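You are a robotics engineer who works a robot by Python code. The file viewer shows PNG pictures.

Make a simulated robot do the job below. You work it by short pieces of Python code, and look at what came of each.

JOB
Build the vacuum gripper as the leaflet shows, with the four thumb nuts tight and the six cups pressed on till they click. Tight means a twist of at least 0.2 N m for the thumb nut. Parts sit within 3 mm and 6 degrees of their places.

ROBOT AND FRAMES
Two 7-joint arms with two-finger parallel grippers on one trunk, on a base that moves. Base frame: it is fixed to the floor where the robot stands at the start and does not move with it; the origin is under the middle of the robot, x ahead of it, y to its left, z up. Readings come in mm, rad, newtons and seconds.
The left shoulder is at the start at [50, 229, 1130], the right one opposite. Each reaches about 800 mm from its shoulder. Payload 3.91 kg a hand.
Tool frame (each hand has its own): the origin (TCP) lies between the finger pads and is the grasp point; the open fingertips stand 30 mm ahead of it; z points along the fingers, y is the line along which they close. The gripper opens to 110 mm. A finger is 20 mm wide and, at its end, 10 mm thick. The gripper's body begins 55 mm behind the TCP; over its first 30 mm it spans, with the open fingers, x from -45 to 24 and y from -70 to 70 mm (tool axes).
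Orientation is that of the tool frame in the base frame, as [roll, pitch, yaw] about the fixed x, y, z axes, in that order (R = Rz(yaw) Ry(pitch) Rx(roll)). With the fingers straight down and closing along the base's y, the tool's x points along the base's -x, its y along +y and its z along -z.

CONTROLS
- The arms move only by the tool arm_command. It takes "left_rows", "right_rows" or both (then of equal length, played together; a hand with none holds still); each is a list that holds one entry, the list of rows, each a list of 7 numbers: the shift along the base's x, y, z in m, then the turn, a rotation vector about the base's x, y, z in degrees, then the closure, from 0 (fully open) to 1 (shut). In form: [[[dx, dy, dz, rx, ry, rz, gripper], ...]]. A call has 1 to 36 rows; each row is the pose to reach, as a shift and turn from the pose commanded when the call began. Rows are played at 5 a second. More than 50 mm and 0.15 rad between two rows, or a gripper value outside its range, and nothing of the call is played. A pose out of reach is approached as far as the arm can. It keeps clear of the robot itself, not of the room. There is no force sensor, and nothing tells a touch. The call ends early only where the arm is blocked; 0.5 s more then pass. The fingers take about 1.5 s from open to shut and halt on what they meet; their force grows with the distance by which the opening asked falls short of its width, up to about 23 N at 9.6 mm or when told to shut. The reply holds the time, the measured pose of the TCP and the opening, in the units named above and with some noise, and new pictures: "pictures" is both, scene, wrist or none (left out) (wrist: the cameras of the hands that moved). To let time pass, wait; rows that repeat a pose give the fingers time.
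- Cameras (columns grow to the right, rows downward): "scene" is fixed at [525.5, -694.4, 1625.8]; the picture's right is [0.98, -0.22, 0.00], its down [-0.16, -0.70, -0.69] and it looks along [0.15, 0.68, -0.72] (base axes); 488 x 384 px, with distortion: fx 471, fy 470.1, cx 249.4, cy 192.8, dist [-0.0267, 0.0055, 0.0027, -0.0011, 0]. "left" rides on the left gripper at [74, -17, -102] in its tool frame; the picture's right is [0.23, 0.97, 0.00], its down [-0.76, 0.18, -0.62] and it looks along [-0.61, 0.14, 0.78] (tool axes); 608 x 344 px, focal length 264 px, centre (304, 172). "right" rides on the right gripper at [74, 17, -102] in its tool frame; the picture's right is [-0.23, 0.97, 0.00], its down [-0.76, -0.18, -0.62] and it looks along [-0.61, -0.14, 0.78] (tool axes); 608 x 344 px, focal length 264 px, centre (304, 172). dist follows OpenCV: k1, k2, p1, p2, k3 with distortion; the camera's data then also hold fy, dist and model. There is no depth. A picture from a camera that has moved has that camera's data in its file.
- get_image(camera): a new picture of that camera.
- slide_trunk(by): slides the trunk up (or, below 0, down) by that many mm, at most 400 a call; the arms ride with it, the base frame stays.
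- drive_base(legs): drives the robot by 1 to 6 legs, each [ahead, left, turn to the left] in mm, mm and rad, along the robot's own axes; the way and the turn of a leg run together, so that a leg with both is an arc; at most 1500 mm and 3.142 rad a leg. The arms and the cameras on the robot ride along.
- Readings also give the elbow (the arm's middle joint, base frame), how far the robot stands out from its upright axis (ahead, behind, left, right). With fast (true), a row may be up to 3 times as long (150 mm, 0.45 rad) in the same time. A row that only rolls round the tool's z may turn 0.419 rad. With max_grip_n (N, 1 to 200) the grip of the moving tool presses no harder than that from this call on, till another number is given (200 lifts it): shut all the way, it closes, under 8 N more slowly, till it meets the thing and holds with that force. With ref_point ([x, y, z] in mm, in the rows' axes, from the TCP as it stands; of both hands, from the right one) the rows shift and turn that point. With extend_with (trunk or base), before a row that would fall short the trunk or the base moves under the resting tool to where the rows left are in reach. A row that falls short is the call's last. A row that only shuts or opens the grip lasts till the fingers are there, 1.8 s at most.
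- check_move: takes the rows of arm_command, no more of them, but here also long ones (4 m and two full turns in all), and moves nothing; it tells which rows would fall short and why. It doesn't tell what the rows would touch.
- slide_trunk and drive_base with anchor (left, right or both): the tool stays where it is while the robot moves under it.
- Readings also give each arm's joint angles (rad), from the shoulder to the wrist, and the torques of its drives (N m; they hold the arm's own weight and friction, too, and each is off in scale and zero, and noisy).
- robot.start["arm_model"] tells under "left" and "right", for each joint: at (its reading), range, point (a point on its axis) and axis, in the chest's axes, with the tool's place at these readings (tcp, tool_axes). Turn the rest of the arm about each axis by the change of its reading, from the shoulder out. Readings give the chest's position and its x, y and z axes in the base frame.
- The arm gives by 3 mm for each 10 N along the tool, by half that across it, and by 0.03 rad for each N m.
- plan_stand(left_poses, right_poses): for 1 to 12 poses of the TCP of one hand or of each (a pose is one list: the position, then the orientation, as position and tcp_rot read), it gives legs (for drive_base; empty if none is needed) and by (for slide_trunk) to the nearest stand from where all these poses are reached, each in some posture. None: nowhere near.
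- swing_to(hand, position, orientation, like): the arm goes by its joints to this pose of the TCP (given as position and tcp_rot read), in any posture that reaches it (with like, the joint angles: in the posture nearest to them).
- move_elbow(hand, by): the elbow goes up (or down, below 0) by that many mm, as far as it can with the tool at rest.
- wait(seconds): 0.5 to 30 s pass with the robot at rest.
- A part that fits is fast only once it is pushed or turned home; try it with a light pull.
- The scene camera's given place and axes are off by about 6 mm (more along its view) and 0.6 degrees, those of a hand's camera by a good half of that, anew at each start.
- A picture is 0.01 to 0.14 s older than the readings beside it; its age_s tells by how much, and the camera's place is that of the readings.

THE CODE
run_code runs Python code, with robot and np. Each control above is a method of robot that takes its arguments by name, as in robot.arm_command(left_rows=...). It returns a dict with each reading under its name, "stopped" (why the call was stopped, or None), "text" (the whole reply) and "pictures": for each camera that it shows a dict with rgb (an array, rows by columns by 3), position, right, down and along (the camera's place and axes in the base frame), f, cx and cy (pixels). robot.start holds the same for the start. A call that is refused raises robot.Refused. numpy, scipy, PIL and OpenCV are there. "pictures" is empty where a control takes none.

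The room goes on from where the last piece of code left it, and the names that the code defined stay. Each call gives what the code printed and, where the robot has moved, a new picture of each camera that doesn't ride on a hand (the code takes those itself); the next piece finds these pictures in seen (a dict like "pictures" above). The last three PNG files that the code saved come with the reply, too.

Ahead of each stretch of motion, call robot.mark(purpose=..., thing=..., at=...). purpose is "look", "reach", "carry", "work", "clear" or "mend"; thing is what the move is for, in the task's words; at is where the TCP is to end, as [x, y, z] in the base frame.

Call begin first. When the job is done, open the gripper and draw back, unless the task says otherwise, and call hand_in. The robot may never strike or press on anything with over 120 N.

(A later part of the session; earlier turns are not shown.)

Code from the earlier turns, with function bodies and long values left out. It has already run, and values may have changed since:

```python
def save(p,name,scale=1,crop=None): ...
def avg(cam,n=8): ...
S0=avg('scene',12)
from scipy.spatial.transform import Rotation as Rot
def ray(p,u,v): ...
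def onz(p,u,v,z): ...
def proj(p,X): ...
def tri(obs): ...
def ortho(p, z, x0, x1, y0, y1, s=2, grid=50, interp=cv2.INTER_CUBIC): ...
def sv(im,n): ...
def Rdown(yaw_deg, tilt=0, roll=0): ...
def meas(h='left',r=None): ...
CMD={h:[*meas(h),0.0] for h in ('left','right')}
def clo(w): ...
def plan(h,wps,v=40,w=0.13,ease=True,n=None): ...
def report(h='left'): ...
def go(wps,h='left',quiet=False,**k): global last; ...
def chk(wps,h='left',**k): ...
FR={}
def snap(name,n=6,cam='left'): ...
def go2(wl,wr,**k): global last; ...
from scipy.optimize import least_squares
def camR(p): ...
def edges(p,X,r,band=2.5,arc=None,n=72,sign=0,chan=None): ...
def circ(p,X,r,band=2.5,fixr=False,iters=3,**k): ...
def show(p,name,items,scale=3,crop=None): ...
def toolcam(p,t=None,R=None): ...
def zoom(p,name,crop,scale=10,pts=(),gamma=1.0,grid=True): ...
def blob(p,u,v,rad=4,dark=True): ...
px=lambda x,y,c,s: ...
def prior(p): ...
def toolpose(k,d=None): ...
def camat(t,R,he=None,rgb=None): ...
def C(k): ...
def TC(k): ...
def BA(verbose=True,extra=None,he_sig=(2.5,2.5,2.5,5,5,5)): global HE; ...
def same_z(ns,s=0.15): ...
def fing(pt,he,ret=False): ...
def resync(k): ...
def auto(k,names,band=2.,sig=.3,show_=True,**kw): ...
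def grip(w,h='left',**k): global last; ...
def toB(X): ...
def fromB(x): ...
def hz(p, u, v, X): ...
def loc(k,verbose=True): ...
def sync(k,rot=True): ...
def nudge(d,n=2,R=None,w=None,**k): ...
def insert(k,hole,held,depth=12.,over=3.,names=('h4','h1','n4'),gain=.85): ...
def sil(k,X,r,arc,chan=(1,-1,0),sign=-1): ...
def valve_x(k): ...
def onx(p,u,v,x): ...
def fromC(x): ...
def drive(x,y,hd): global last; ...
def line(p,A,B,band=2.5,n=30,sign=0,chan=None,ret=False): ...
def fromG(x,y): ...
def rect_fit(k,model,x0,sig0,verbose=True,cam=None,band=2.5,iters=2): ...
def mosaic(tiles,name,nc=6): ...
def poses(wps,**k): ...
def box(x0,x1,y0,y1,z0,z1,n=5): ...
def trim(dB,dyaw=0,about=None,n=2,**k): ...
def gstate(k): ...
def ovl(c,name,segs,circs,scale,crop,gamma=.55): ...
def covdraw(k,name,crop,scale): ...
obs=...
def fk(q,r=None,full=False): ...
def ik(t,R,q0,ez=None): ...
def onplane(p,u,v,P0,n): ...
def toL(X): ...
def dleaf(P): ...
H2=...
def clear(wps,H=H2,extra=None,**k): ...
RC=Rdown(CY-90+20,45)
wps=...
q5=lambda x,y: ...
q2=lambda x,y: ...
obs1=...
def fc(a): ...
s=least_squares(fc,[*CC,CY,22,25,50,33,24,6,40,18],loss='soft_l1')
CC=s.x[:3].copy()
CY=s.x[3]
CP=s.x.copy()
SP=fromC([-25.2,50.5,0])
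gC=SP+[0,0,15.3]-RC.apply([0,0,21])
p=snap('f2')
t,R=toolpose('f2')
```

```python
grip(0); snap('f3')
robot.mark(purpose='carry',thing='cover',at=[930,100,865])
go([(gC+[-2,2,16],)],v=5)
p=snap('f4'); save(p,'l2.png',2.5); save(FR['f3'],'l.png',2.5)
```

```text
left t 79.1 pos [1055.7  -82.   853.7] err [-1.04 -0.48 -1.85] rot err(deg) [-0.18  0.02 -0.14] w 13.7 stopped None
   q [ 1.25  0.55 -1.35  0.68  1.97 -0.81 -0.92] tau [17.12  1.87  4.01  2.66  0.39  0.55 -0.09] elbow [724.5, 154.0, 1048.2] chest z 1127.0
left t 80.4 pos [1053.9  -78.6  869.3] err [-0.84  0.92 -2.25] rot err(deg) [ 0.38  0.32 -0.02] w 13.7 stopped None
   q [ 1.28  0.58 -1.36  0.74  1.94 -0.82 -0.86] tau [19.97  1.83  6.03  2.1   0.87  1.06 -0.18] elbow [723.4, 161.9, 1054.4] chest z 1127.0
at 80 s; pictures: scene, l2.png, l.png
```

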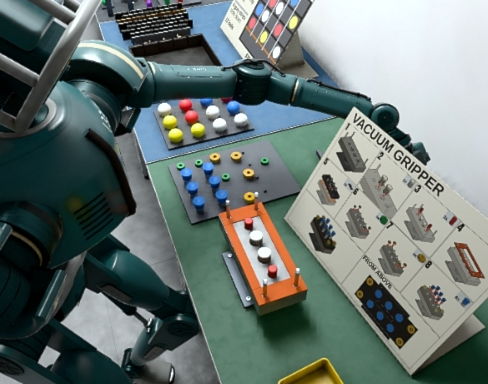

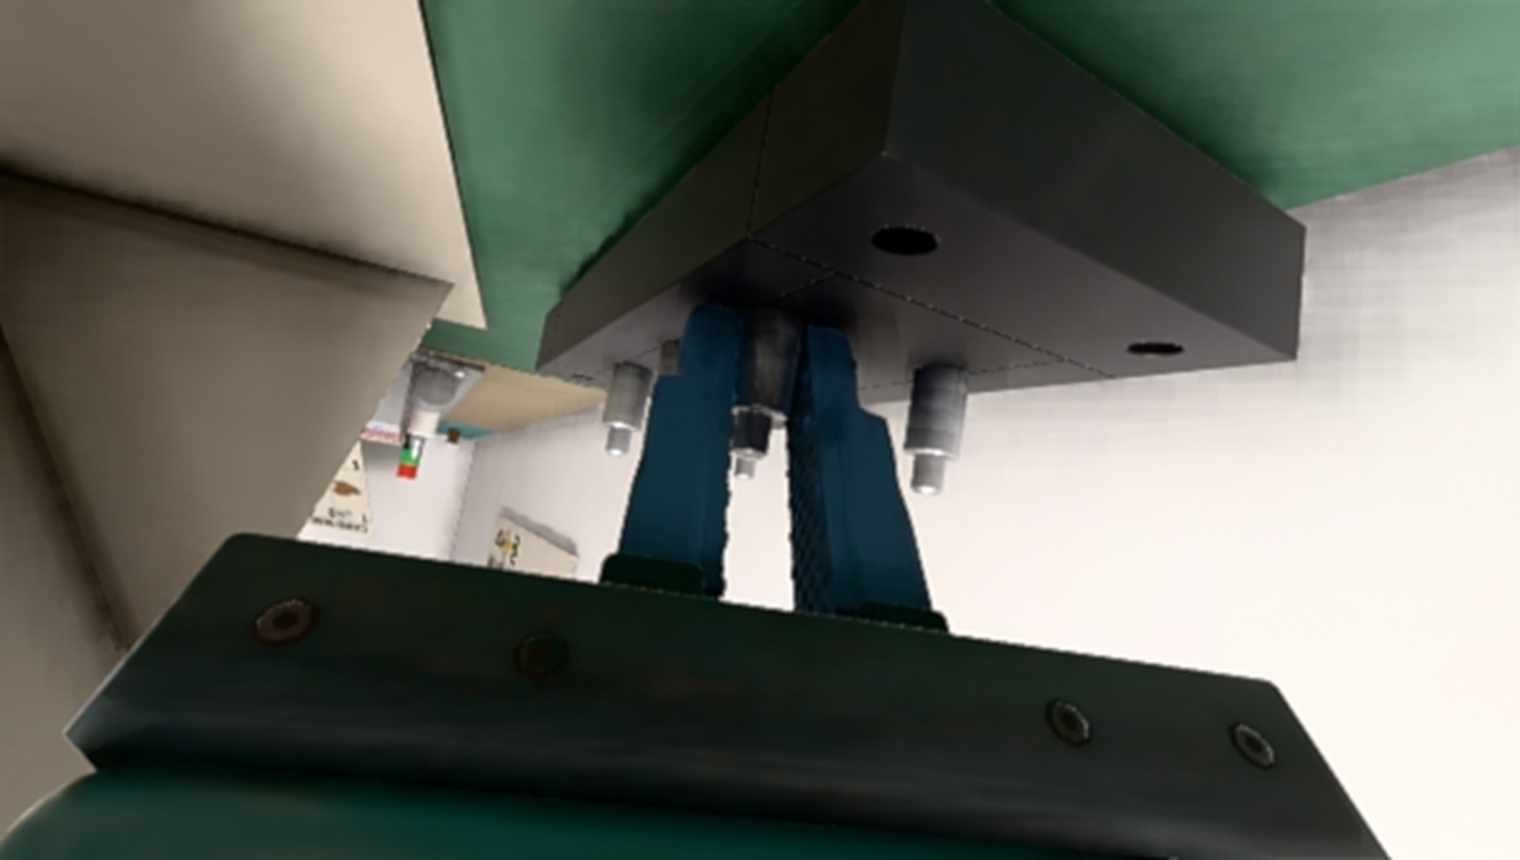

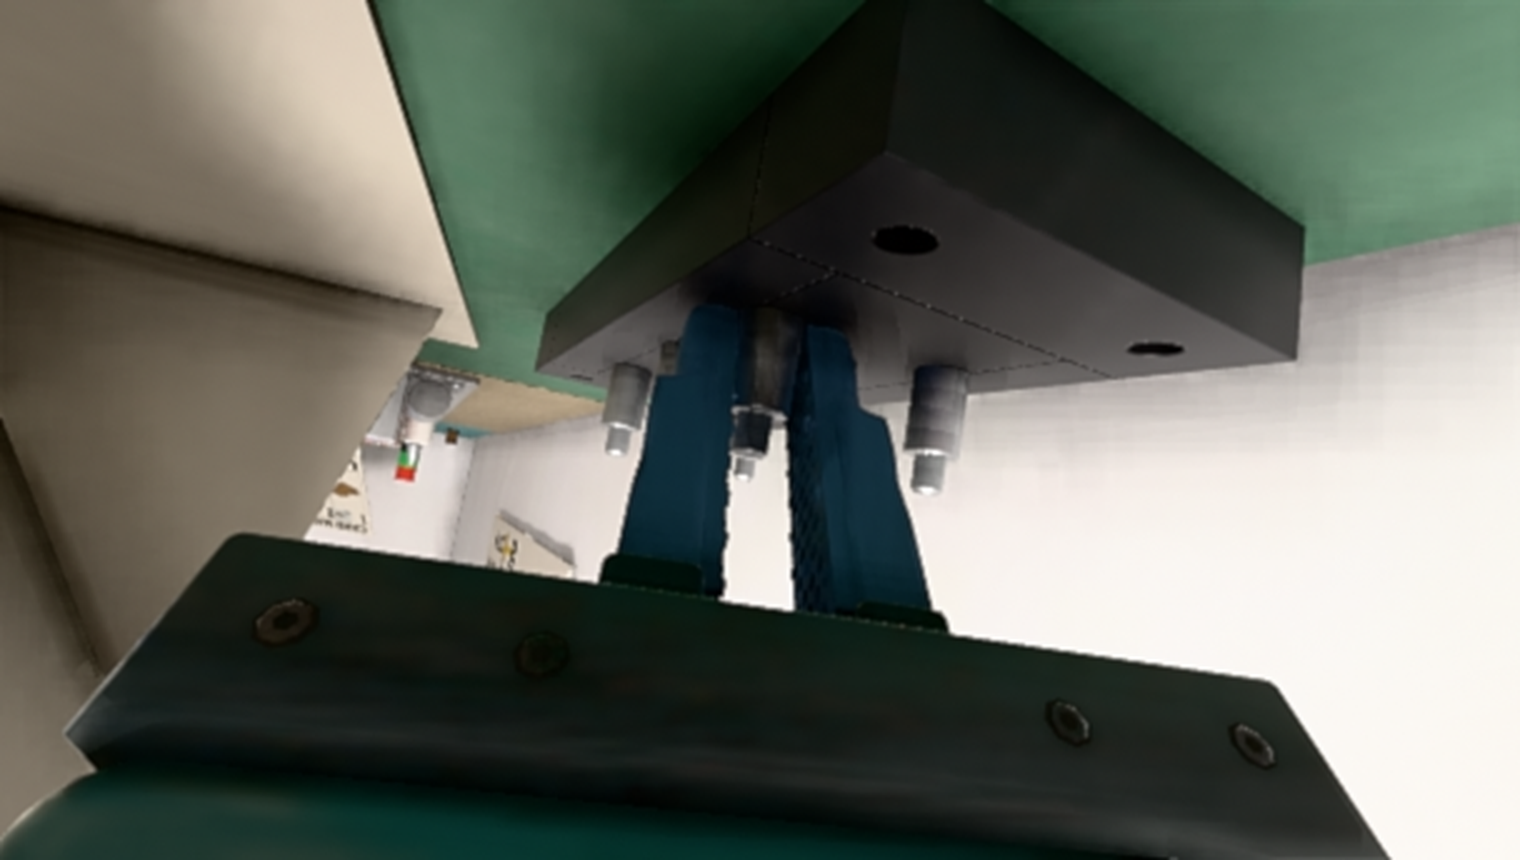

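```python
t,R=toolpose('f2'); RCv=Rot.from_euler('z',CY,degrees=True)
Hc_R=R.inv()*RCv; Hc_t=R.inv().apply(CC-t)
cpts=Hc_t+Hc_R.apply(box(-48,48,-116,116,-24,0,6))
print('blue leaflet',onz(S0,265,87,803),onz(S0,318,76,803),onz(S0,220,27,803))
wps=[([1040,0,885],None,None,25),([1000,130,925],None,None,35),([940,205,970],None,None,35),([860,220,1005],None,None,35)]
clear(wps,extra=cpts); chk(wps)
```

```text
blue leaflet [843.86 509.54 803.  ] [1024.43  534.03  803.  ] [776.96 928.71 803.  ]
(hand-leaflet, forearm axis-leaflet, wall, lowest z, ik err): [(42, 78, 12, 819, 0), (45, 93, 13, 822, 0), (49, 111, 14, 826, 0), (52, 128, 15, 830, 0), (55, 149, 19, 839, 0), (57, 172, 24, 848, 0), (60, 197, 29, 858, 0), (62, 225, 34, 867, 0), (59, 250, 45, 879, 0), (63, 273, 61, 894, 0), (78, 298, 76, 908, 0), (86, 318, 97, 922, 0), (59, 331, 127, 935, 0), (42, 345, 153, 947, 0), (40, 350, 162, 951, 0)]
q end [ 1.23  1.74 -1.25  1.68  2.25 -1.03 -0.98]
15 rows: every row is in reach
at 80 s; pictures: scene
```

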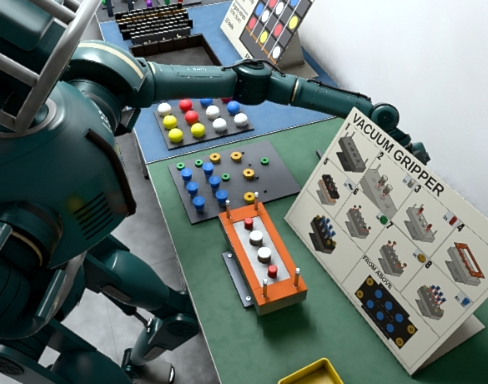

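```python
wps=[([1034,-45,882],None,None,18),([1012,50,905],None,None,30),([975,160,945],None,None,35),([920,220,985],None,None,35),([850,225,1010],None,None,35)]
clear(wps,extra=cpts); rr=chk(wps)
b0=np.array([301,-89.6,0]); h0=-.35; b1=np.array([190,-200,0]); h1=-.15
hp=np.array([850,225,1010])+RC.apply(np.vstack([H2,cpts]))
print([int(dleaf(b0+(b1-b0)*s+Rot.from_euler('z',(h1-h0)*s).apply(hp-b0)).min()) for s in np.linspace(0,1,9)])
print(b1+Rot.from_euler('z',h1-h0).apply(np.array([850,225,1010])-b0))
if 'every row' in rr['text']:
    robot.mark(purpose='carry',thing='cover',at=[632,-97,1005])
    go(wps); p=snap('f5'); save(p,'l2.png',2.5)
```

```text
(hand-leaflet, forearm axis-leaflet, wall, lowest z, ik err): [(40, 76, 14, 819, 0), (38, 84, 19, 823, 0), (35, 93, 26, 827, 0), (37, 109, 29, 833, 0), (41, 128, 32, 840, 0), (44, 148, 34, 847, 0), (47, 172, 38, 855, 0), (49, 198, 43, 866, 0), (51, 226, 49, 877, 0), (56, 256, 55, 888, 0), (66, 282, 69, 901, 0), (82, 306, 86, 916, 0), (81, 333, 103, 931, 0), (56, 343, 134, 942, 0), (43, 355, 161, 952, 0), (43, 359, 171, 956, 0)]
q end [ 1.25  1.78 -1.26  1.7   2.26 -1.05 -0.98]
16 rows: every row is in reach
[43, 46, 50, 54, 59, 65, 72, 80, 89]
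[ 665.56  217.4  1010.  ]
left t 84.0 pos [ 849.5  225.7 1009.1] err [-0.5  0.7 -0.9] rot err(deg) [-0.1   0.11 -0.01] w 13.7 stopped None
   q [ 1.17  1.78 -1.2   1.7   2.29 -1.03 -0.99] tau [ 6.82  5.85  8.5   0.11  1.02  0.96 -0.18] elbow [493.1, 409.7, 1155.5] chest z 1127.3
at 84 s; pictures: scene, l2.png
```

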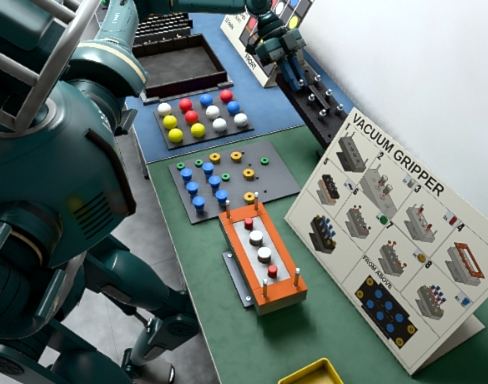

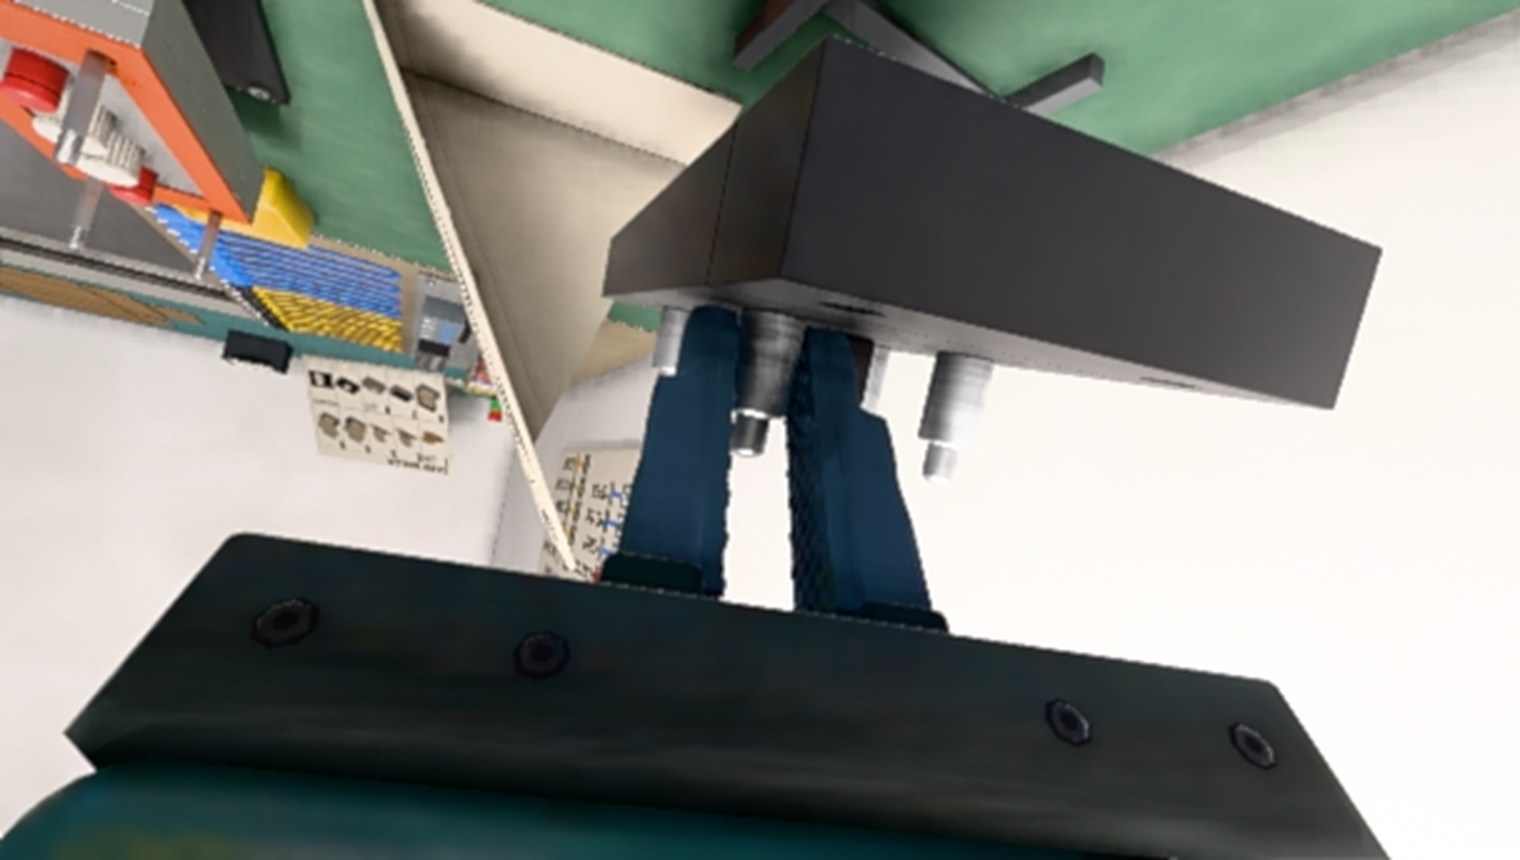

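```python
p=snap('f6',3); print(np.abs(p['rgb'].astype(int)-FR['f5']['rgb']).mean())
TH=CP[4]
def pnp(c,pairs,t0,R0_):
    P_=np.array([a for a,b in pairs],float); uv=np.array([b for a,b in pairs],float)
    f=lambda x:(proj(c,t0+x[:3]+(Rot.from_rotvec(x[3:]/1000)*R0_).apply(P_))-uv).ravel()
    s=least_squares(f,np.zeros(6),loss='soft_l1'); print('pnp res',s.fun.round(1)); return t0+s.x[:3],Rot.from_rotvec(s.x[3:]/1000)*R0_
pairs=[((-48,116,0),q2(781,279)),((-48,116,-TH),q2(829,37)),((48,116,0),q2(1334,408)),((48,116,-TH),q2(1382,250)),((-48,-116,0),q2(604,295)),((-48,-116,-TH),q2(611,241)),((-25.2,50.5,31.7),q2(747,454)),((25.2,50.5,31.7),q2(935,479)),((-31,100,0),q2(852,308)),((31,100,0),q2(1171,382))]
ht,hR=pnp(TC('f5'),pairs,Hc_t,Hc_R); print(ht-Hc_t,np.degrees((hR*Hc_R.inv()).as_rotvec()))
t,R=toolpose('f5'); print('world',t+R.apply(ht),(R*hR).as_euler('ZYX',degrees=True)); print(np.array([t+R.apply(ht+hR.apply([x,y,-TH])) for x in(-48,48) for y in(116,-116)]))
c=C('f5'); print('stand',onz(c,1090/2.5,55/2.5,803),onz(c,1103/2.5,82/2.5,814),onz(c,737/2.5,67/2.5,814))
save(p,'l.png',2.5)
```

```text
3.12968718125255
pnp res [ 0.1 -0.7 -0.4  0.6 -0.   0.5  0.4  0.  -0.9  0.5  0.1 -1.2  0.1  0.1  1.5  0.6  0.4 -0.2 -1.1 -0.6]
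[12.85  7.41  5.54] [-6.22 14.08 -5.17]
world [892.88 174.43 967.32] [16.36  3.21 13.9 ]
[[813.66 274.85 973.38]
 [874.08  57.89 917.72]
 [905.63 301.84 968.01]
 [966.05  84.88 912.35]]
stand [1025.32  179.62  803.  ] [1031.88  183.22  814.  ] [917.27  62.5  814.  ]
at 84 s; pictures: l.png
```

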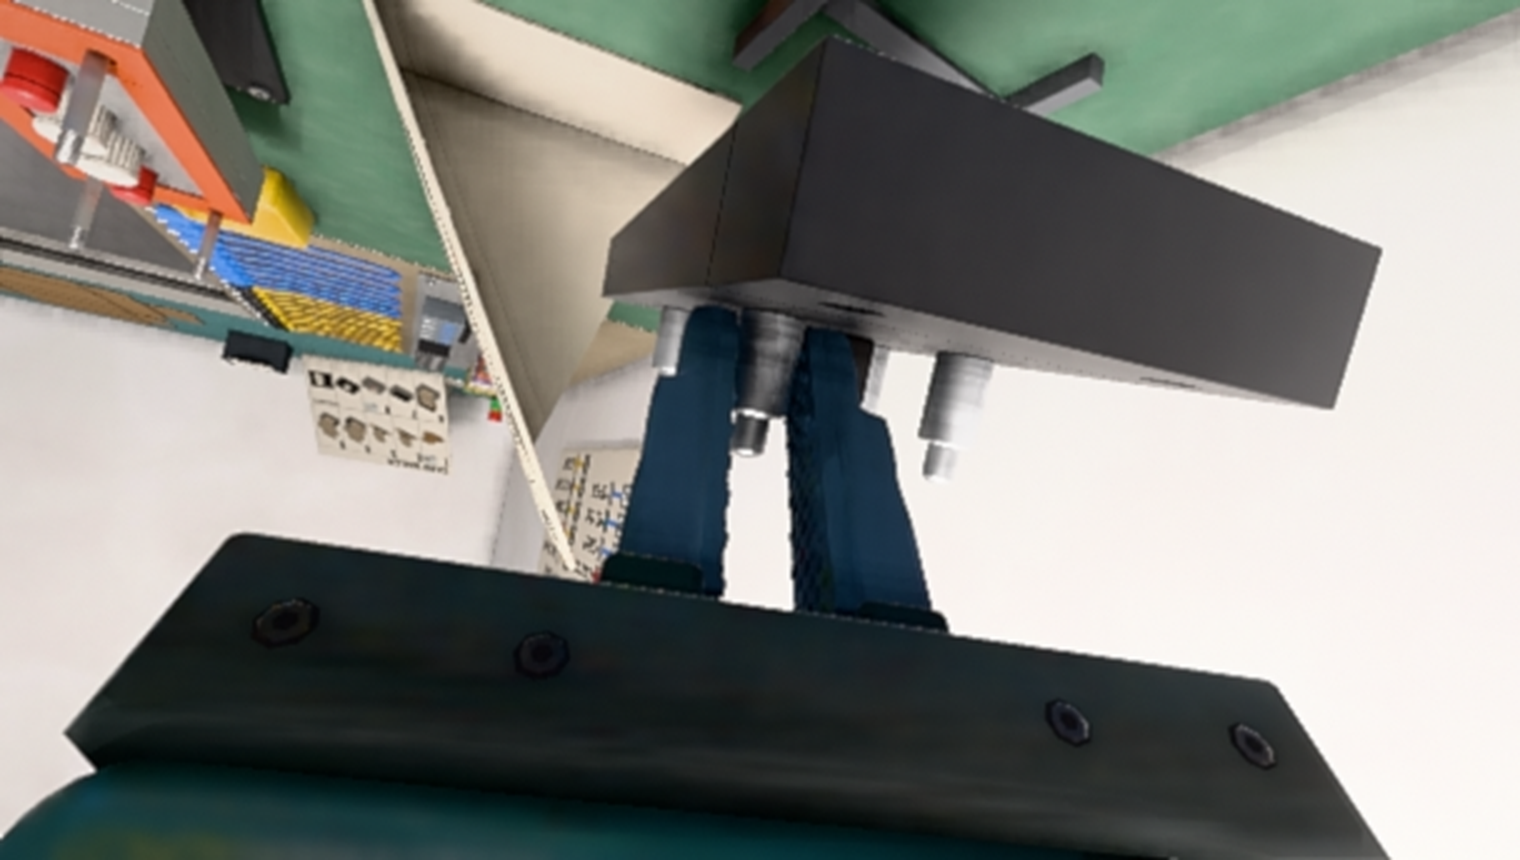

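```python
cpts=ht+hR.apply(box(-48,48,-116,116,-24,0,6))
RS=Rot.from_euler('z',72,degrees=True)*RC
spg=np.array([916.,104,814.4+TH]); gS=spg+[0,0,14.2]-RS.apply([0,0,20.5]); print(gS,TH)
wps=[([875,165,965],Rot.from_euler('z',42,degrees=True)*RC),(gS+[-3,8,55],RS),(gS+[0,0,32],None,None,9),(gS+[0,0,4],None,None,6)]
clear(wps,extra=cpts,v=18,w=.07); chk(wps,v=18,w=.07)
```

```text
[901.71 101.57 868.33] 25.233044054139572
(hand-leaflet, forearm axis-leaflet, wall, lowest z, ik err): [(66, 357, 148, 912, 0), (72, 349, 137, 908, 0), (82, 340, 125, 904, 0), (93, 331, 114, 900, 0), (105, 321, 103, 896, 0), (109, 311, 93, 891, 0), (111, 301, 84, 887, 0), (114, 290, 75, 883, 0), (118, 280, 68, 878, 0), (123, 268, 61, 874, 0), (116, 257, 55, 870, 0), (105, 244, 49, 865, 0), (95, 230, 44, 859, 0), (85, 215, 40, 854, 0), (76, 201, 37, 848, 0), (68, 186, 35, 843, 0), (58, 171, 34, 837, 0), (48, 156, 34, 832, 0), (39, 143, 34, 825, 0), (37, 138, 33, 817, 0), (34, 133, 33, 809, 0), (33, 129, 32, 801, 0), (33, 127, 32, 795, 0), (33, 125, 32, 789, 0), (33, 124, 32, 783, 0), (34, 122, 32, 778, 0), (34, 122, 32, 776, 0)]
q end [ 0.93  1.21 -1.22  2.    0.47 -1.27  1.47]
27 rows: every row is in reach
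at 84 s; pictures: scene
```

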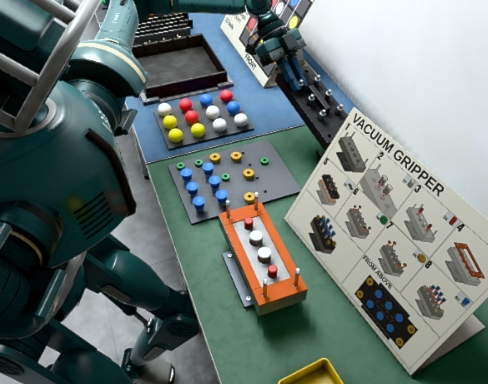

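```python
robot.mark(purpose='mend',thing='cover',at=list(gS))
go(wps[:2]+[(gS+[0,0,38],None,None,9)],v=18,w=.07); p=snap('f7'); save(p,'l.png',2.5)
```

```text
left t 88.7 pos [900.6 103.  905.8] err [-1.11  1.43 -0.53] rot err(deg) [ 0.54 -0.64 -0.14] w 13.7 stopped None
   q [ 1.    1.23 -1.22  2.04  0.53 -1.32  1.44] tau [ 9.19  4.7   6.26  2.14 -0.55  0.36 -0.06] elbow [621.3, 339.7, 1070.0] chest z 1128.4
at 89 s; pictures: scene, l.png
```

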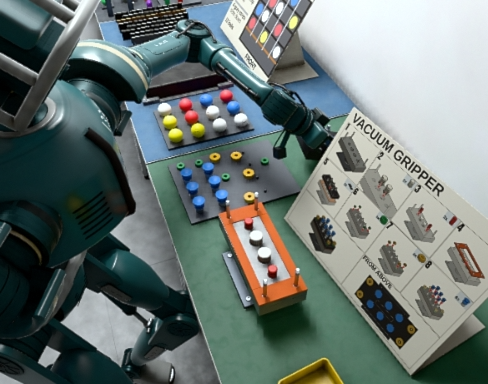

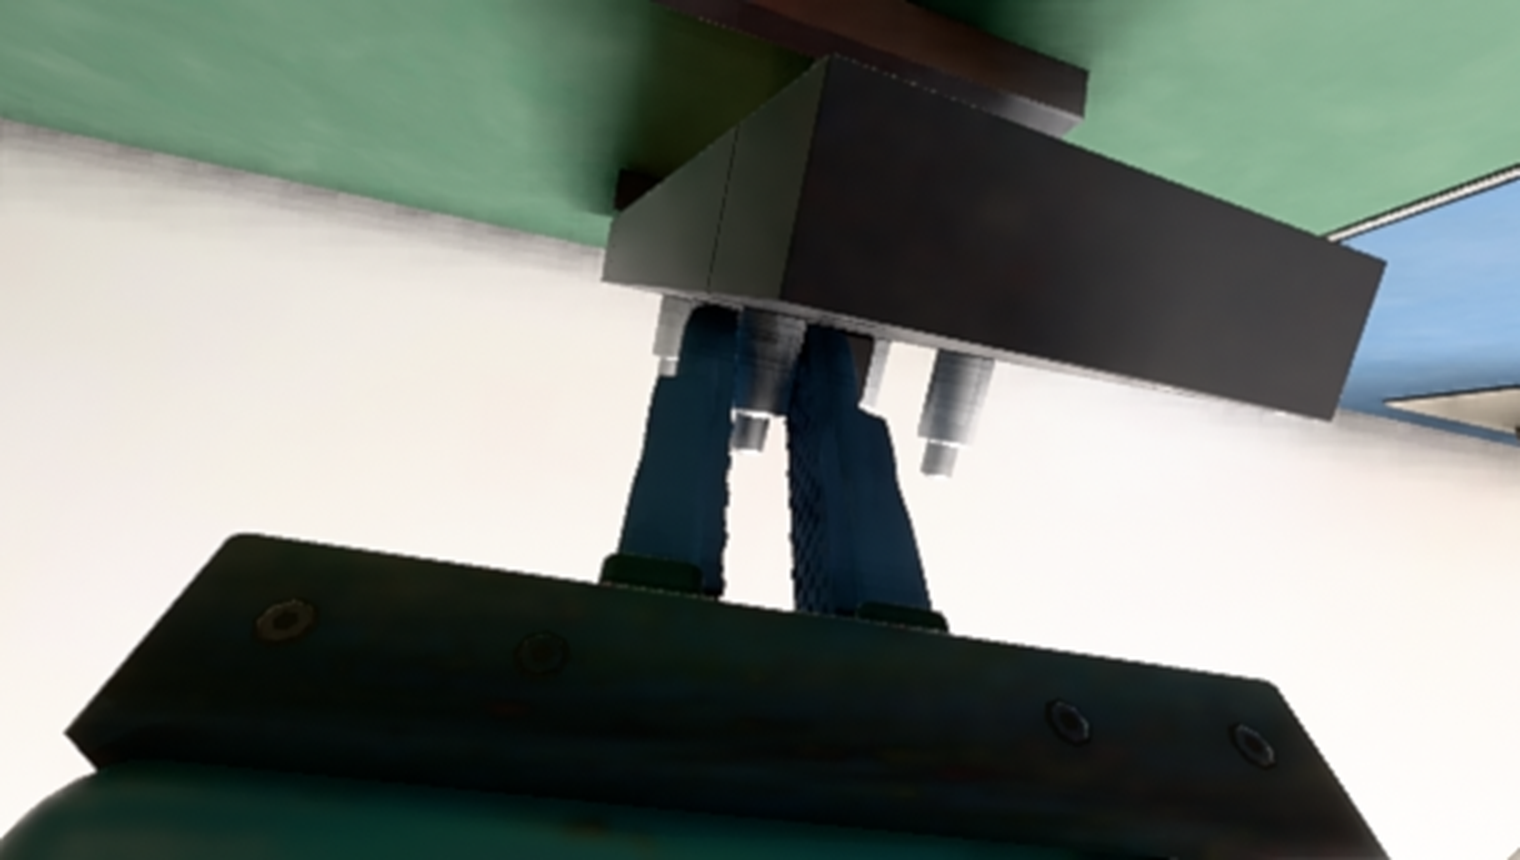

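```python
go([(gS+[-7,0,19],),(gS+[-13,0,0],)],v=6); p=snap('f8'); save(p,'l.png',2.5)
```

```text
left t 90.7 pos [889.9 101.  869.4] err [ 1.19 -0.57  1.07] rot err(deg) [-0.04 -0.16  0.05] w 13.8 stopped None
   q [ 0.92  1.22 -1.25  2.04  0.44 -1.28  1.52] tau [ 6.95  4.73  4.93  2.78  0.11  0.28 -0.06] elbow [618.6, 342.0, 1058.9] chest z 1128.5
at 91 s; pictures: scene, l.png
```

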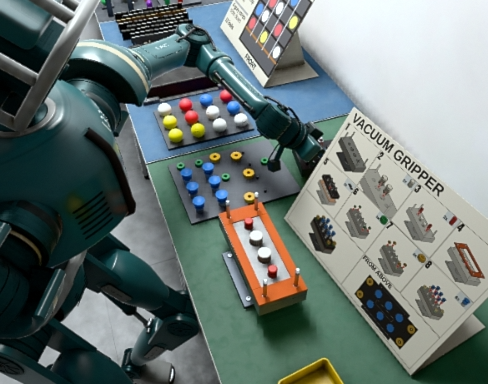

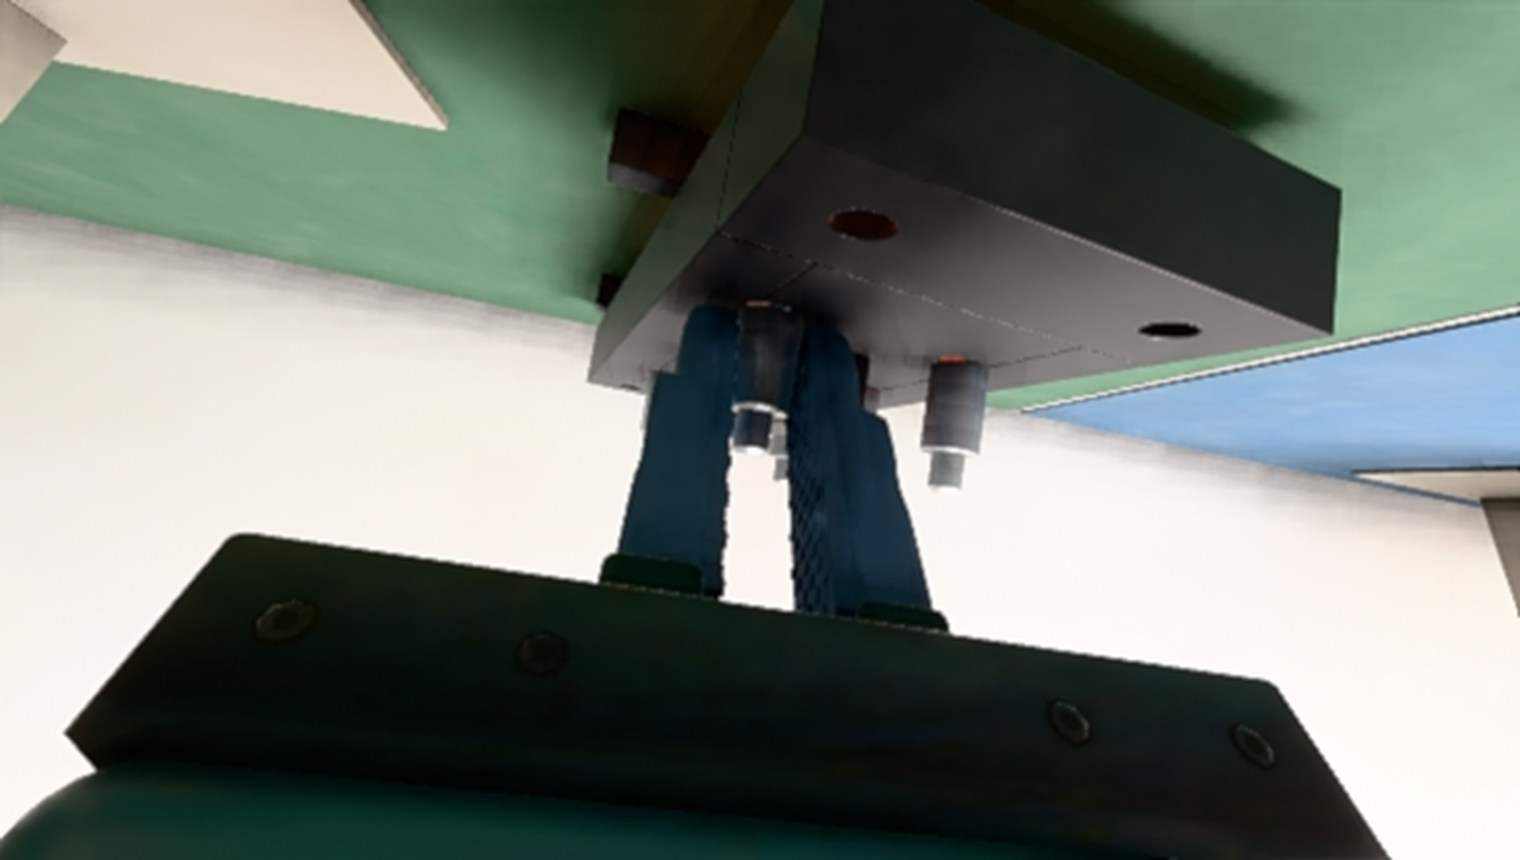

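```python
pairs=[((-48,116,0),q2(803,138)),((48,116,0),q2(1333,333)),((48,116,-TH),q2(1341,189)),((-48,-116,0),q2(587,381)),((-48,-116,-TH),q2(597,327)),((-25.2,50.5,31.7),q2(750,451)),((25.2,50.5,31.7),q2(945,488)),((-31,100,0),q2(864,224)),((31,100,0),q2(1170,330))]
ht,hR=pnp(TC('f8'),pairs,Hc_t,Hc_R)
t,R=toolpose('f8'); CC=t+R.apply(ht); e=(R*hR).as_euler('ZYX',degrees=True); CY=e[0]; print('world',CC,e)
c=C('f8'); print('stand',onz(c,621/2.5,108/2.5,803),onz(c,603/2.5,275/2.5,803),onz(c,447/2.5,128/2.5,804))
```

```text
pnp res [ 0.3 -0.9 -0.2  0.2  0.2 -0.2  0.  -0.2  0.2 -0.6  0.3  1.   0.4  0.9 -0.2  1.  -1.1 -0.8]
world [956.17 127.05 838.89] [87.97  0.58  0.24]
stand [910.24  64.09 803.  ] [1030.19   71.64  803.  ] [942.95  25.71 804.  ]
at 91 s; pictures: none, as the robot has not moved
```

```python
RV=Rdown(CY-180); gV=CC+[0,0,3+29.7]
c0=CMD['left'][0]; back=c0-RS.apply([0,0,40])+[0,0,8]
wps=[(back,None,30,20),([905,122,935],Rdown(-35,20),70),(gV+[0,0,55],RV,96)]
H3=np.vstack([H2,box(-12,12,-68,68,-75,30)])
clear(wps+[(gV,)],H=H3); rr=chk(wps+[(gV,)])
if 'every row' in rr['text']:
    robot.mark(purpose='reach',thing='cover',at=list(gV))
    grip(26); go(wps); p=snap('f9'); save(p,'l2.png',2.5); covdraw('f9','l.png',(60,20,560,260),3)
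```

```text
(hand-leaflet, forearm axis-leaflet, wall, lowest z, ik err): [(34, 133, 202, 843, 0), (29, 145, 212, 856, 0), (31, 158, 224, 872, 0), (33, 162, 219, 876, 0), (38, 163, 206, 879, 0), (42, 164, 194, 882, 0), (46, 164, 182, 886, 0), (48, 163, 171, 890, 0), (51, 162, 161, 895, 0), (54, 162, 151, 900, 0), (55, 160, 142, 901, 0), (55, 156, 133, 899, 0), (56, 152, 125, 897, 0), (57, 148, 117, 896, 0), (59, 145, 111, 895, 0), (61, 142, 105, 895, 0), (63, 139, 101, 895, 0), (64, 137, 95, 896, 0), (67, 132, 90, 888, 0), (70, 124, 90, 853, 0), (70, 124, 90, 841, 0)]
q end [ 1.25  0.92 -1.25  1.13  1.37 -1.55 -1.08]
21 rows: every row is in reach
left t 91.3 pos [887.9 101.9 867.9] err [-0.81  0.33 -0.43] rot err(deg) [0.03 0.2  0.12] w 25.4 stopped None
   q [ 0.92  1.22 -1.25  2.04  0.45 -1.28  1.51] tau [ 8.48  4.07  5.17  2.58 -0.25  0.37 -0.18] elbow [618.6, 342.0, 1058.9] chest z 1128.4
left t 95.5 pos [954.9 128.4 926.1] err [-1.27  1.35 -0.49] rot err(deg) [-0.12 -0.2   0.04] w 95.3 stopped None
   q [ 1.34  0.95 -1.22  1.18  1.39 -1.66 -1.06] tau [13.35  2.65  5.39  2.06 -0.07  0.23 -0.1 ] elbow [689.3, 267.4, 1092.2] chest z 1127.9
at 95 s; pictures: scene, l2.png, l.png
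```

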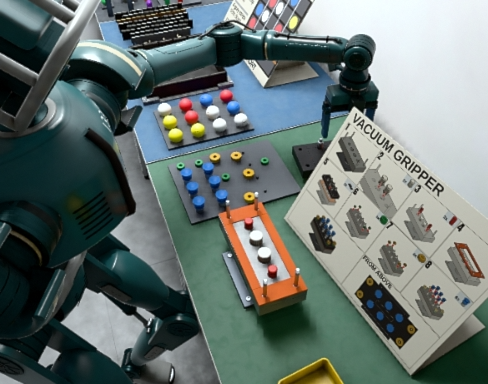

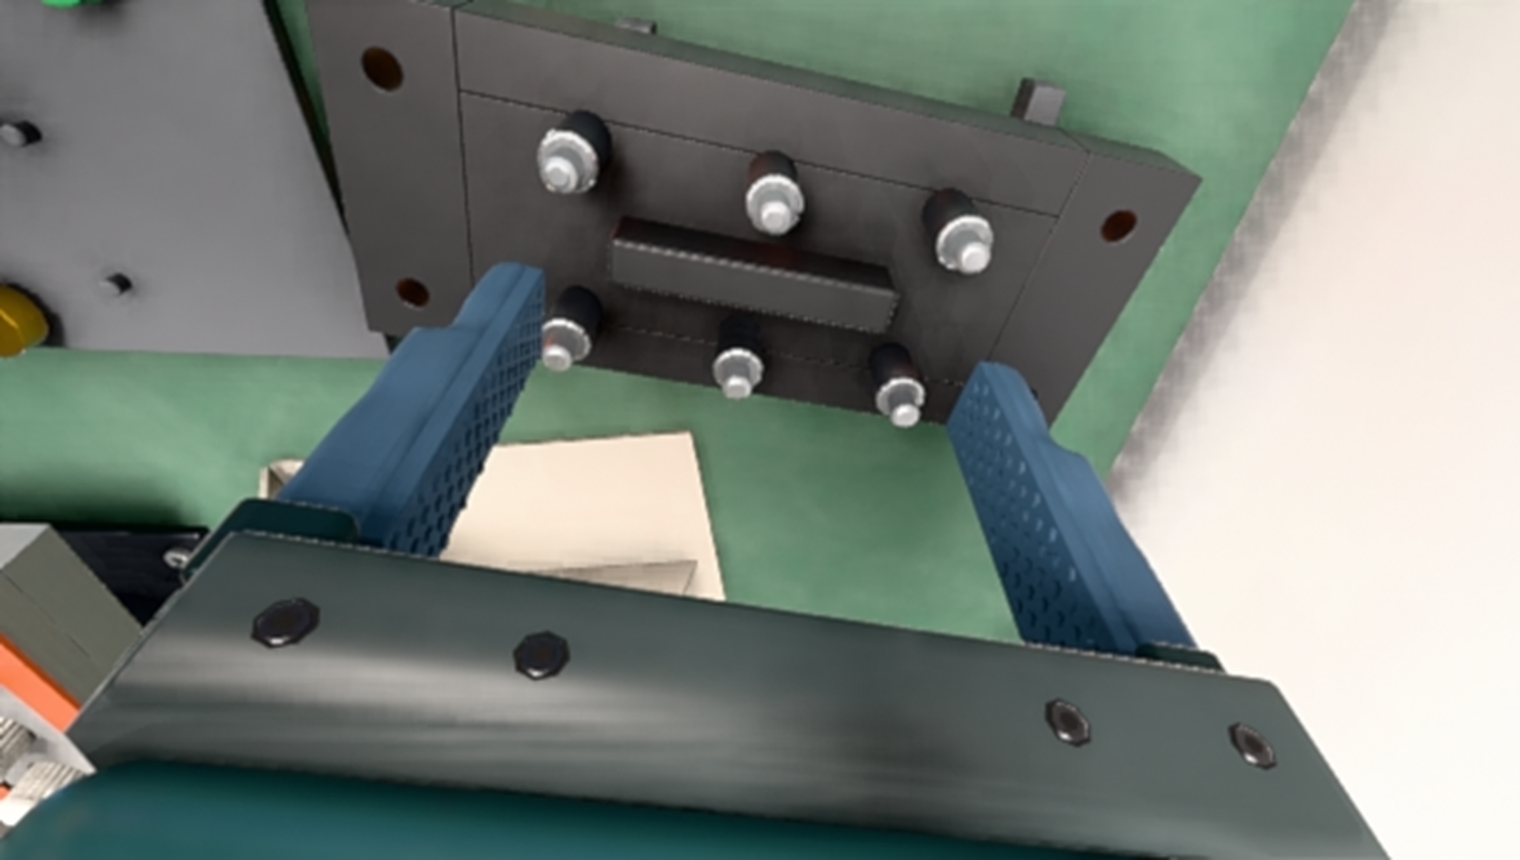

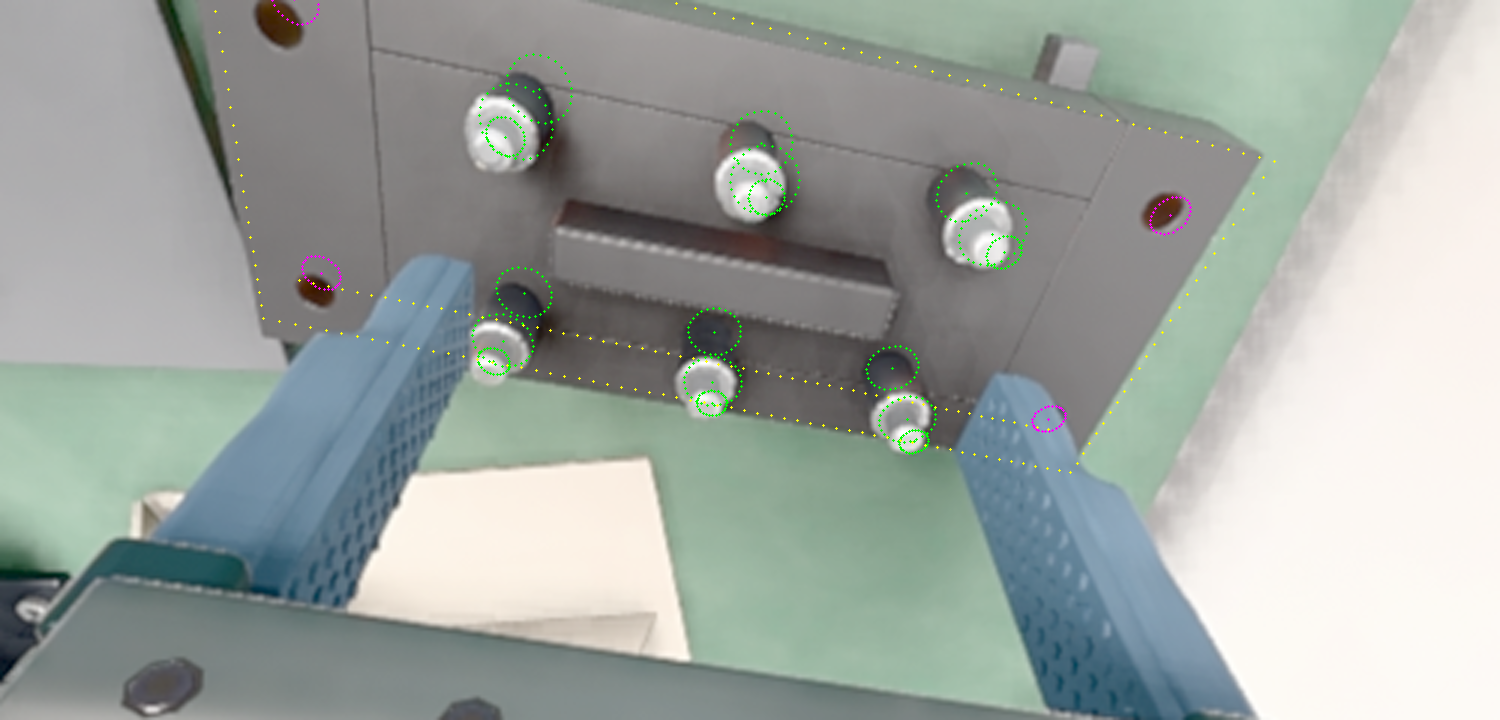

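```python
pairs=[((31,-100,0),q2(382,68)),((-31,-100,0),q2(413,292)),((31,100,0),q2(1119,225)),((48,116,0),q2(1200,181)),((-48,-116,0),q2(368,330))]
t,R=toolpose('f9'); ct,cR=pnp(TC('f9'),pairs,np.array([0,0,87.]),Rot.identity()); print(ct,cR.as_rotvec()*1000)
CM=[('c',(31,-100,0),4.6),('c',(-31,-100,0),4.6),('c',(31,100,0),4.6),('l',(45,116,0),(-30,116,0)),('l',(40,-116,0),(-40,-116,0)),('l',(-48,-40,0),(-48,70,0)),('l',(48,-80,0),(48,110,0))]
xc,pc=rect_fit('f9',CM,[*ct,*(cR.as_rotvec()*1000)],[3,3,3,10,10,20],band=1.5)
for x in(25,-25):
    for y in(-50,0,50):
        f=circ(pc,[x,y,-22],7,band=1.5,sign=-1); print(x,y,f['X'],round(f['r'],2),round(f['mad'],2))
print('rib',[onz(pc,u/2.5-.3,v/2.5-.3,-17) for u,v in[(613,240),(898,294),(888,333),(611,283)]])
CCn=t+R.apply(xc[:3]); Rw=R*Rot.from_rotvec(xc[3:]/1000); print(CCn,(Rw*Rdown(0).inv()).as_euler('ZYX',degrees=True))
```

```text
pnp res [ 0.   0.   0.7 -0.  -0.8  0.2  0.6 -0.2 -0.6  0. ]
[-3.07  0.92 87.16] [72.24 69.99 -6.39]
fit f9 [ -3.5   -0.2   87.1   40.13  49.5  -18.12] sd [0.07 0.2  0.11 3.28 2.86 1.44] res [3.9, 2.1, 3.5, 2.1, 3.9, 2.1, 5.8, 0.7] 4 3
25 -50 [ 26.28 -52.03 -22.  ] 7.04 0.18
25 0 [ 26.17  -2.45 -22.  ] 7.17 0.11
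25 50 [ 25.93  47.95 -22.  ] 7.38 0.14
-25 -50 [-24.44 -51.95 -22.  ] 7.17 0.14
-25 0 [-25.12  -1.85 -22.  ] 7.46 0.12
-25 50 [-25.77  49.41 -22.  ] 7.49 0.1
rib [array([  6.41, -40.96, -17.  ]), array([  5.88,  38.21, -17.  ]), array([ -7.06,  39.82, -17.  ]), array([ -6.37, -40.68, -17.  ])]
[955.41 125.14 839.03] [-91.     2.72  -2.06]
at 95 s; pictures: none, as the robot has not moved
```

```python
c=TC('f9'); sp={}
for (x,y),(u_,v_) in {(25,-50):(569,161),(25,0):(775,202),(25,50):(965,244),(-25,-50):(565,340),(-25,0):(738,370),(-25,50):(900,396)}.items():
    f=circ(c,onz(c,u_/2.5,v_/2.5,65),7.2,band=1.5,sign=-1); sp[x,y]=f['uv']; print(x,y,f['X'],round(f['r'],2),round(f['mad'],2))
hs={}
for (x,y),(u_,v_) in {(31,-100):(382,68),(-31,-100):(413,292),(31,100):(1119,225)}.items():
    f=circ(c,onz(c,u_/2.5,v_/2.5,87),4.6,band=1.5); hs[x,y]=f['uv']; print(x,y,f['X'],round(f['r'],2),round(f['mad'],2))
pairs=[((x,y,0),uv) for (x,y),uv in hs.items()]+[((x,y,-22),uv) for (x,y),uv in sp.items()]+[((48,116,0),q2(1200,181)),((-48,-116,0),q2(368,330))]
ct,cR=pnp(c,pairs,np.array([0,0,87.]),Rot.identity()); print(ct,cR.as_rotvec()*1000)
zoom(c,'l.png',(380,30,500,130),10,gamma=.6); zoom(c,'l2.png',(110,0,230,150),8,gamma=.6)
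```

```text
25 -50 [ 19.49 -52.43  65.  ] 7.17 0.1
25 0 [21.09 -2.06 65.  ] 7.14 0.09
25 50 [22.43 47.93 65.  ] 7.27 0.11
-25 -50 [-30.44 -50.85  65.  ] 7.09 0.15
-25 0 [-28.91  -0.82  65.  ] 7.32 0.08
-25 50 [-27.33  49.2   65.  ] 7.27 0.05
31 -100 [  24.2  -103.21   87.  ] 4.75 0.05
-31 -100 [ -38.12 -101.48   87.  ] 4.57 0.05
31 100 [30.09 97.54 87.  ] 4.55 0.1
pnp res [ 0.3 -0.1  0.2 -0.1 -0.7  0.3  0.4  0.  -0.   0.2 -0.1  0.1 -0.1  0.1 -0.   0.1 -0.3  0.1  0.8 -0.9 -0.5  0.1]
[-3.83 -1.67 86.77] [  9.91   4.47 -24.76]
at 95 s; pictures: l.png, l2.png
```

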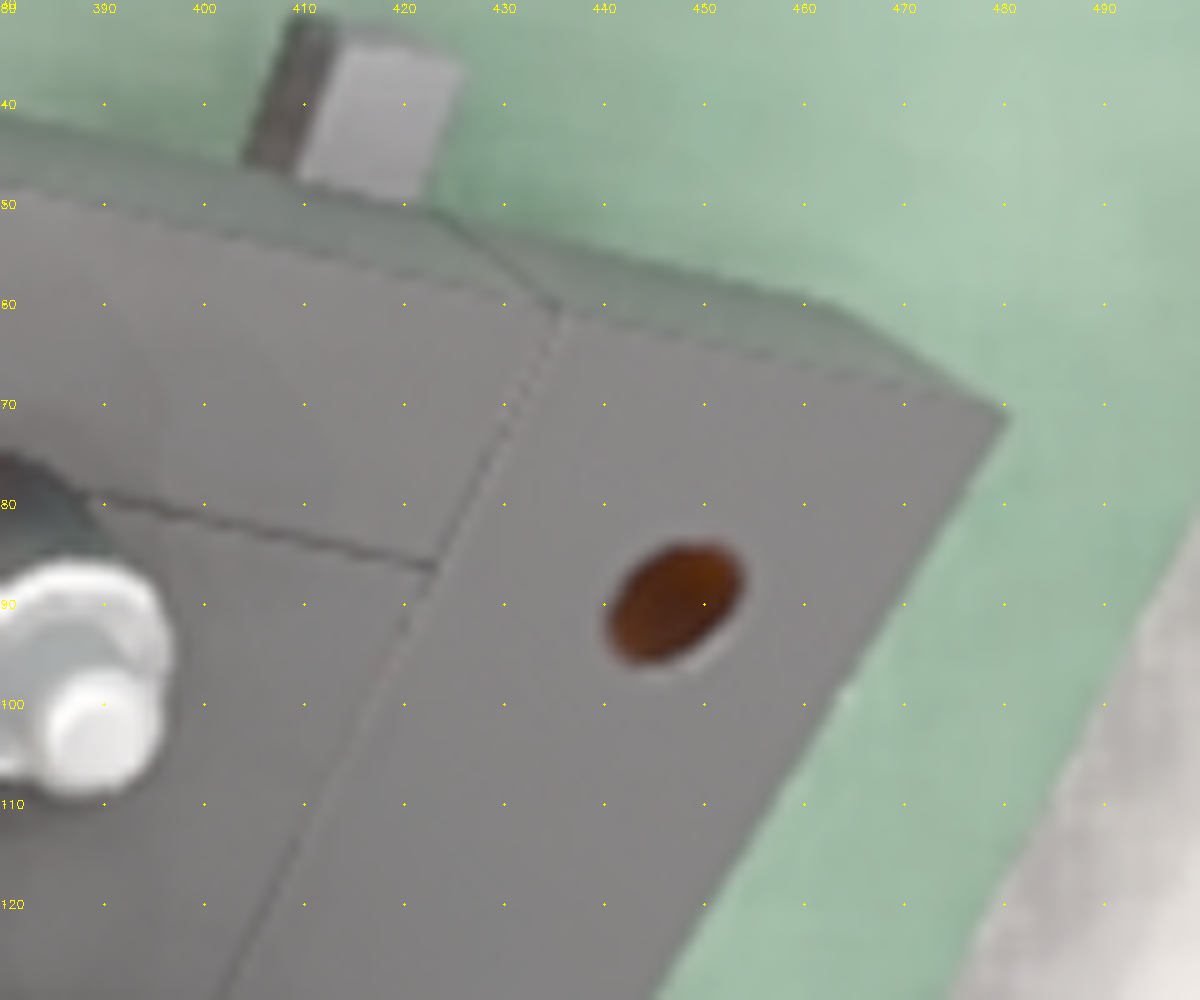

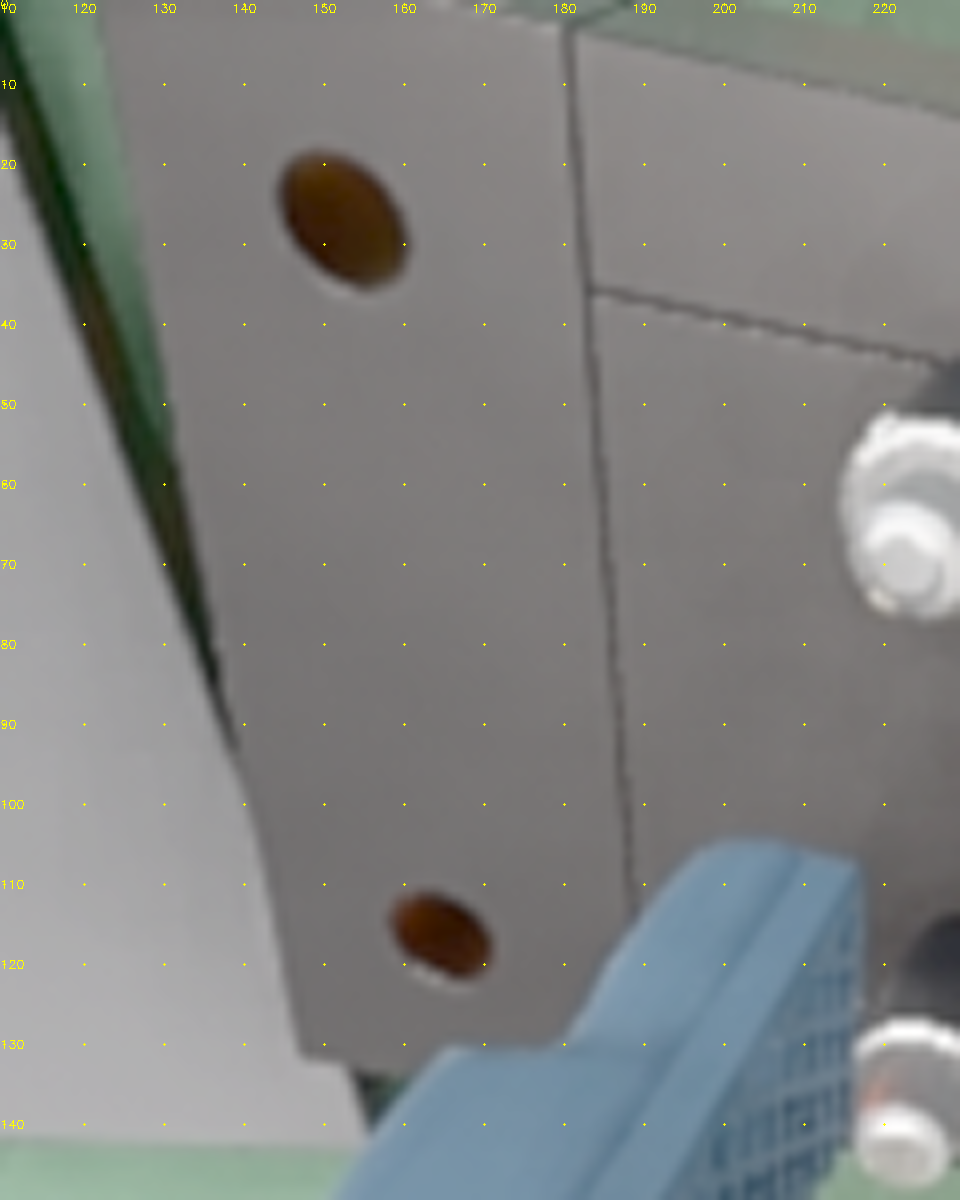

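```python
t,R=toolpose('f9'); CCn=t+R.apply([-3.95,-1.5,86.9]); yawV=(R*Rot.from_rotvec([0,0,-.0285])*Rdown(0).inv()).as_euler('ZYX',degrees=True); print(CCn,yawV)
RV=Rdown(yawV[0]); gV=CCn+[0,0,32.7]
CMD['left'][0]=CMD['left'][0]+.6*(t-CMD['left'][0]); CMD['left'][1]=R
go([(gV+[0,0,32],RV,94,15),(gV,None,None,10)])
p=snap('f10'); save(p,'l2.png',2.5)
def covfit(k,x0,verbose=True):
    c=TC(k); t0=np.array(x0[:3],float); R0_=Rot.from_rotvec(np.array(x0[3:])/1000); pairs=[]
    for X,r_,sg in [((x,y,0),4.6,0) for x in(31,-31) for y in(100,-100)]+[((x,y,-22),7.2,-1) for x in(25,-25) for y in(-50,0,50)]:
        f=circ(c,t0+R0_.apply(X),r_,band=1.6,sign=sg)
        if f and f['mad']<.16 and abs(f['r']-r_)<.4 and f['n']>45: pairs.append((X,f['uv']))
    P_=np.array([a for a,b in pairs],float); uv=np.array([b for a,b in pairs],float); sg=np.where(P_[:,2]==0,.2,.35)
    f=lambda x:np.concatenate([((proj(c,x[:3]+Rot.from_rotvec(x[3:]/1000).apply(P_))-uv)/sg[:,None]).ravel(),(x-np.array(x0))/[3,3,3,10,10,20]])
    s=least_squares(f,np.array(x0,float),loss='soft_l1')
    if verbose: print(k,'cover in tool',s.x,'sd',np.sqrt(np.diag(np.linalg.inv(s.jac.T@s.jac))),[tuple(a[:2]) for a,b in pairs],'rms',np.sqrt((s.fun[:-6]**2).mean()).round(2))
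    return s.x
xc=covfit('f10',[0,0,32.7,0,0,0])
```

```text
[954.09 124.74 839.22] [-90.36  -0.14   0.22]
left t 97.1 pos [953.6 124.3 872.4] err [-0.49 -0.44  0.48] rot err(deg) [ 0.52  0.15 -0.02] w 94.2 stopped None
   q [ 1.27  0.93 -1.28  1.16  1.38 -1.55 -1.02] tau [13.41  2.64  5.46  1.61 -0.06  0.28 -0.14] elbow [689.4, 262.8, 1073.5] chest z 1128.2
f10 cover in tool [ 0.5  -0.26 32.41 -0.13 -7.16  1.32] sd [0.06 0.07 0.1  1.32 2.82 0.78] [(31, 100), (31, -100), (-31, -100), (25, -50), (25, 0), (25, 50), (-25, 0), (-25, 50)] rms 0.43
at 97 s; pictures: scene, l2.png
```

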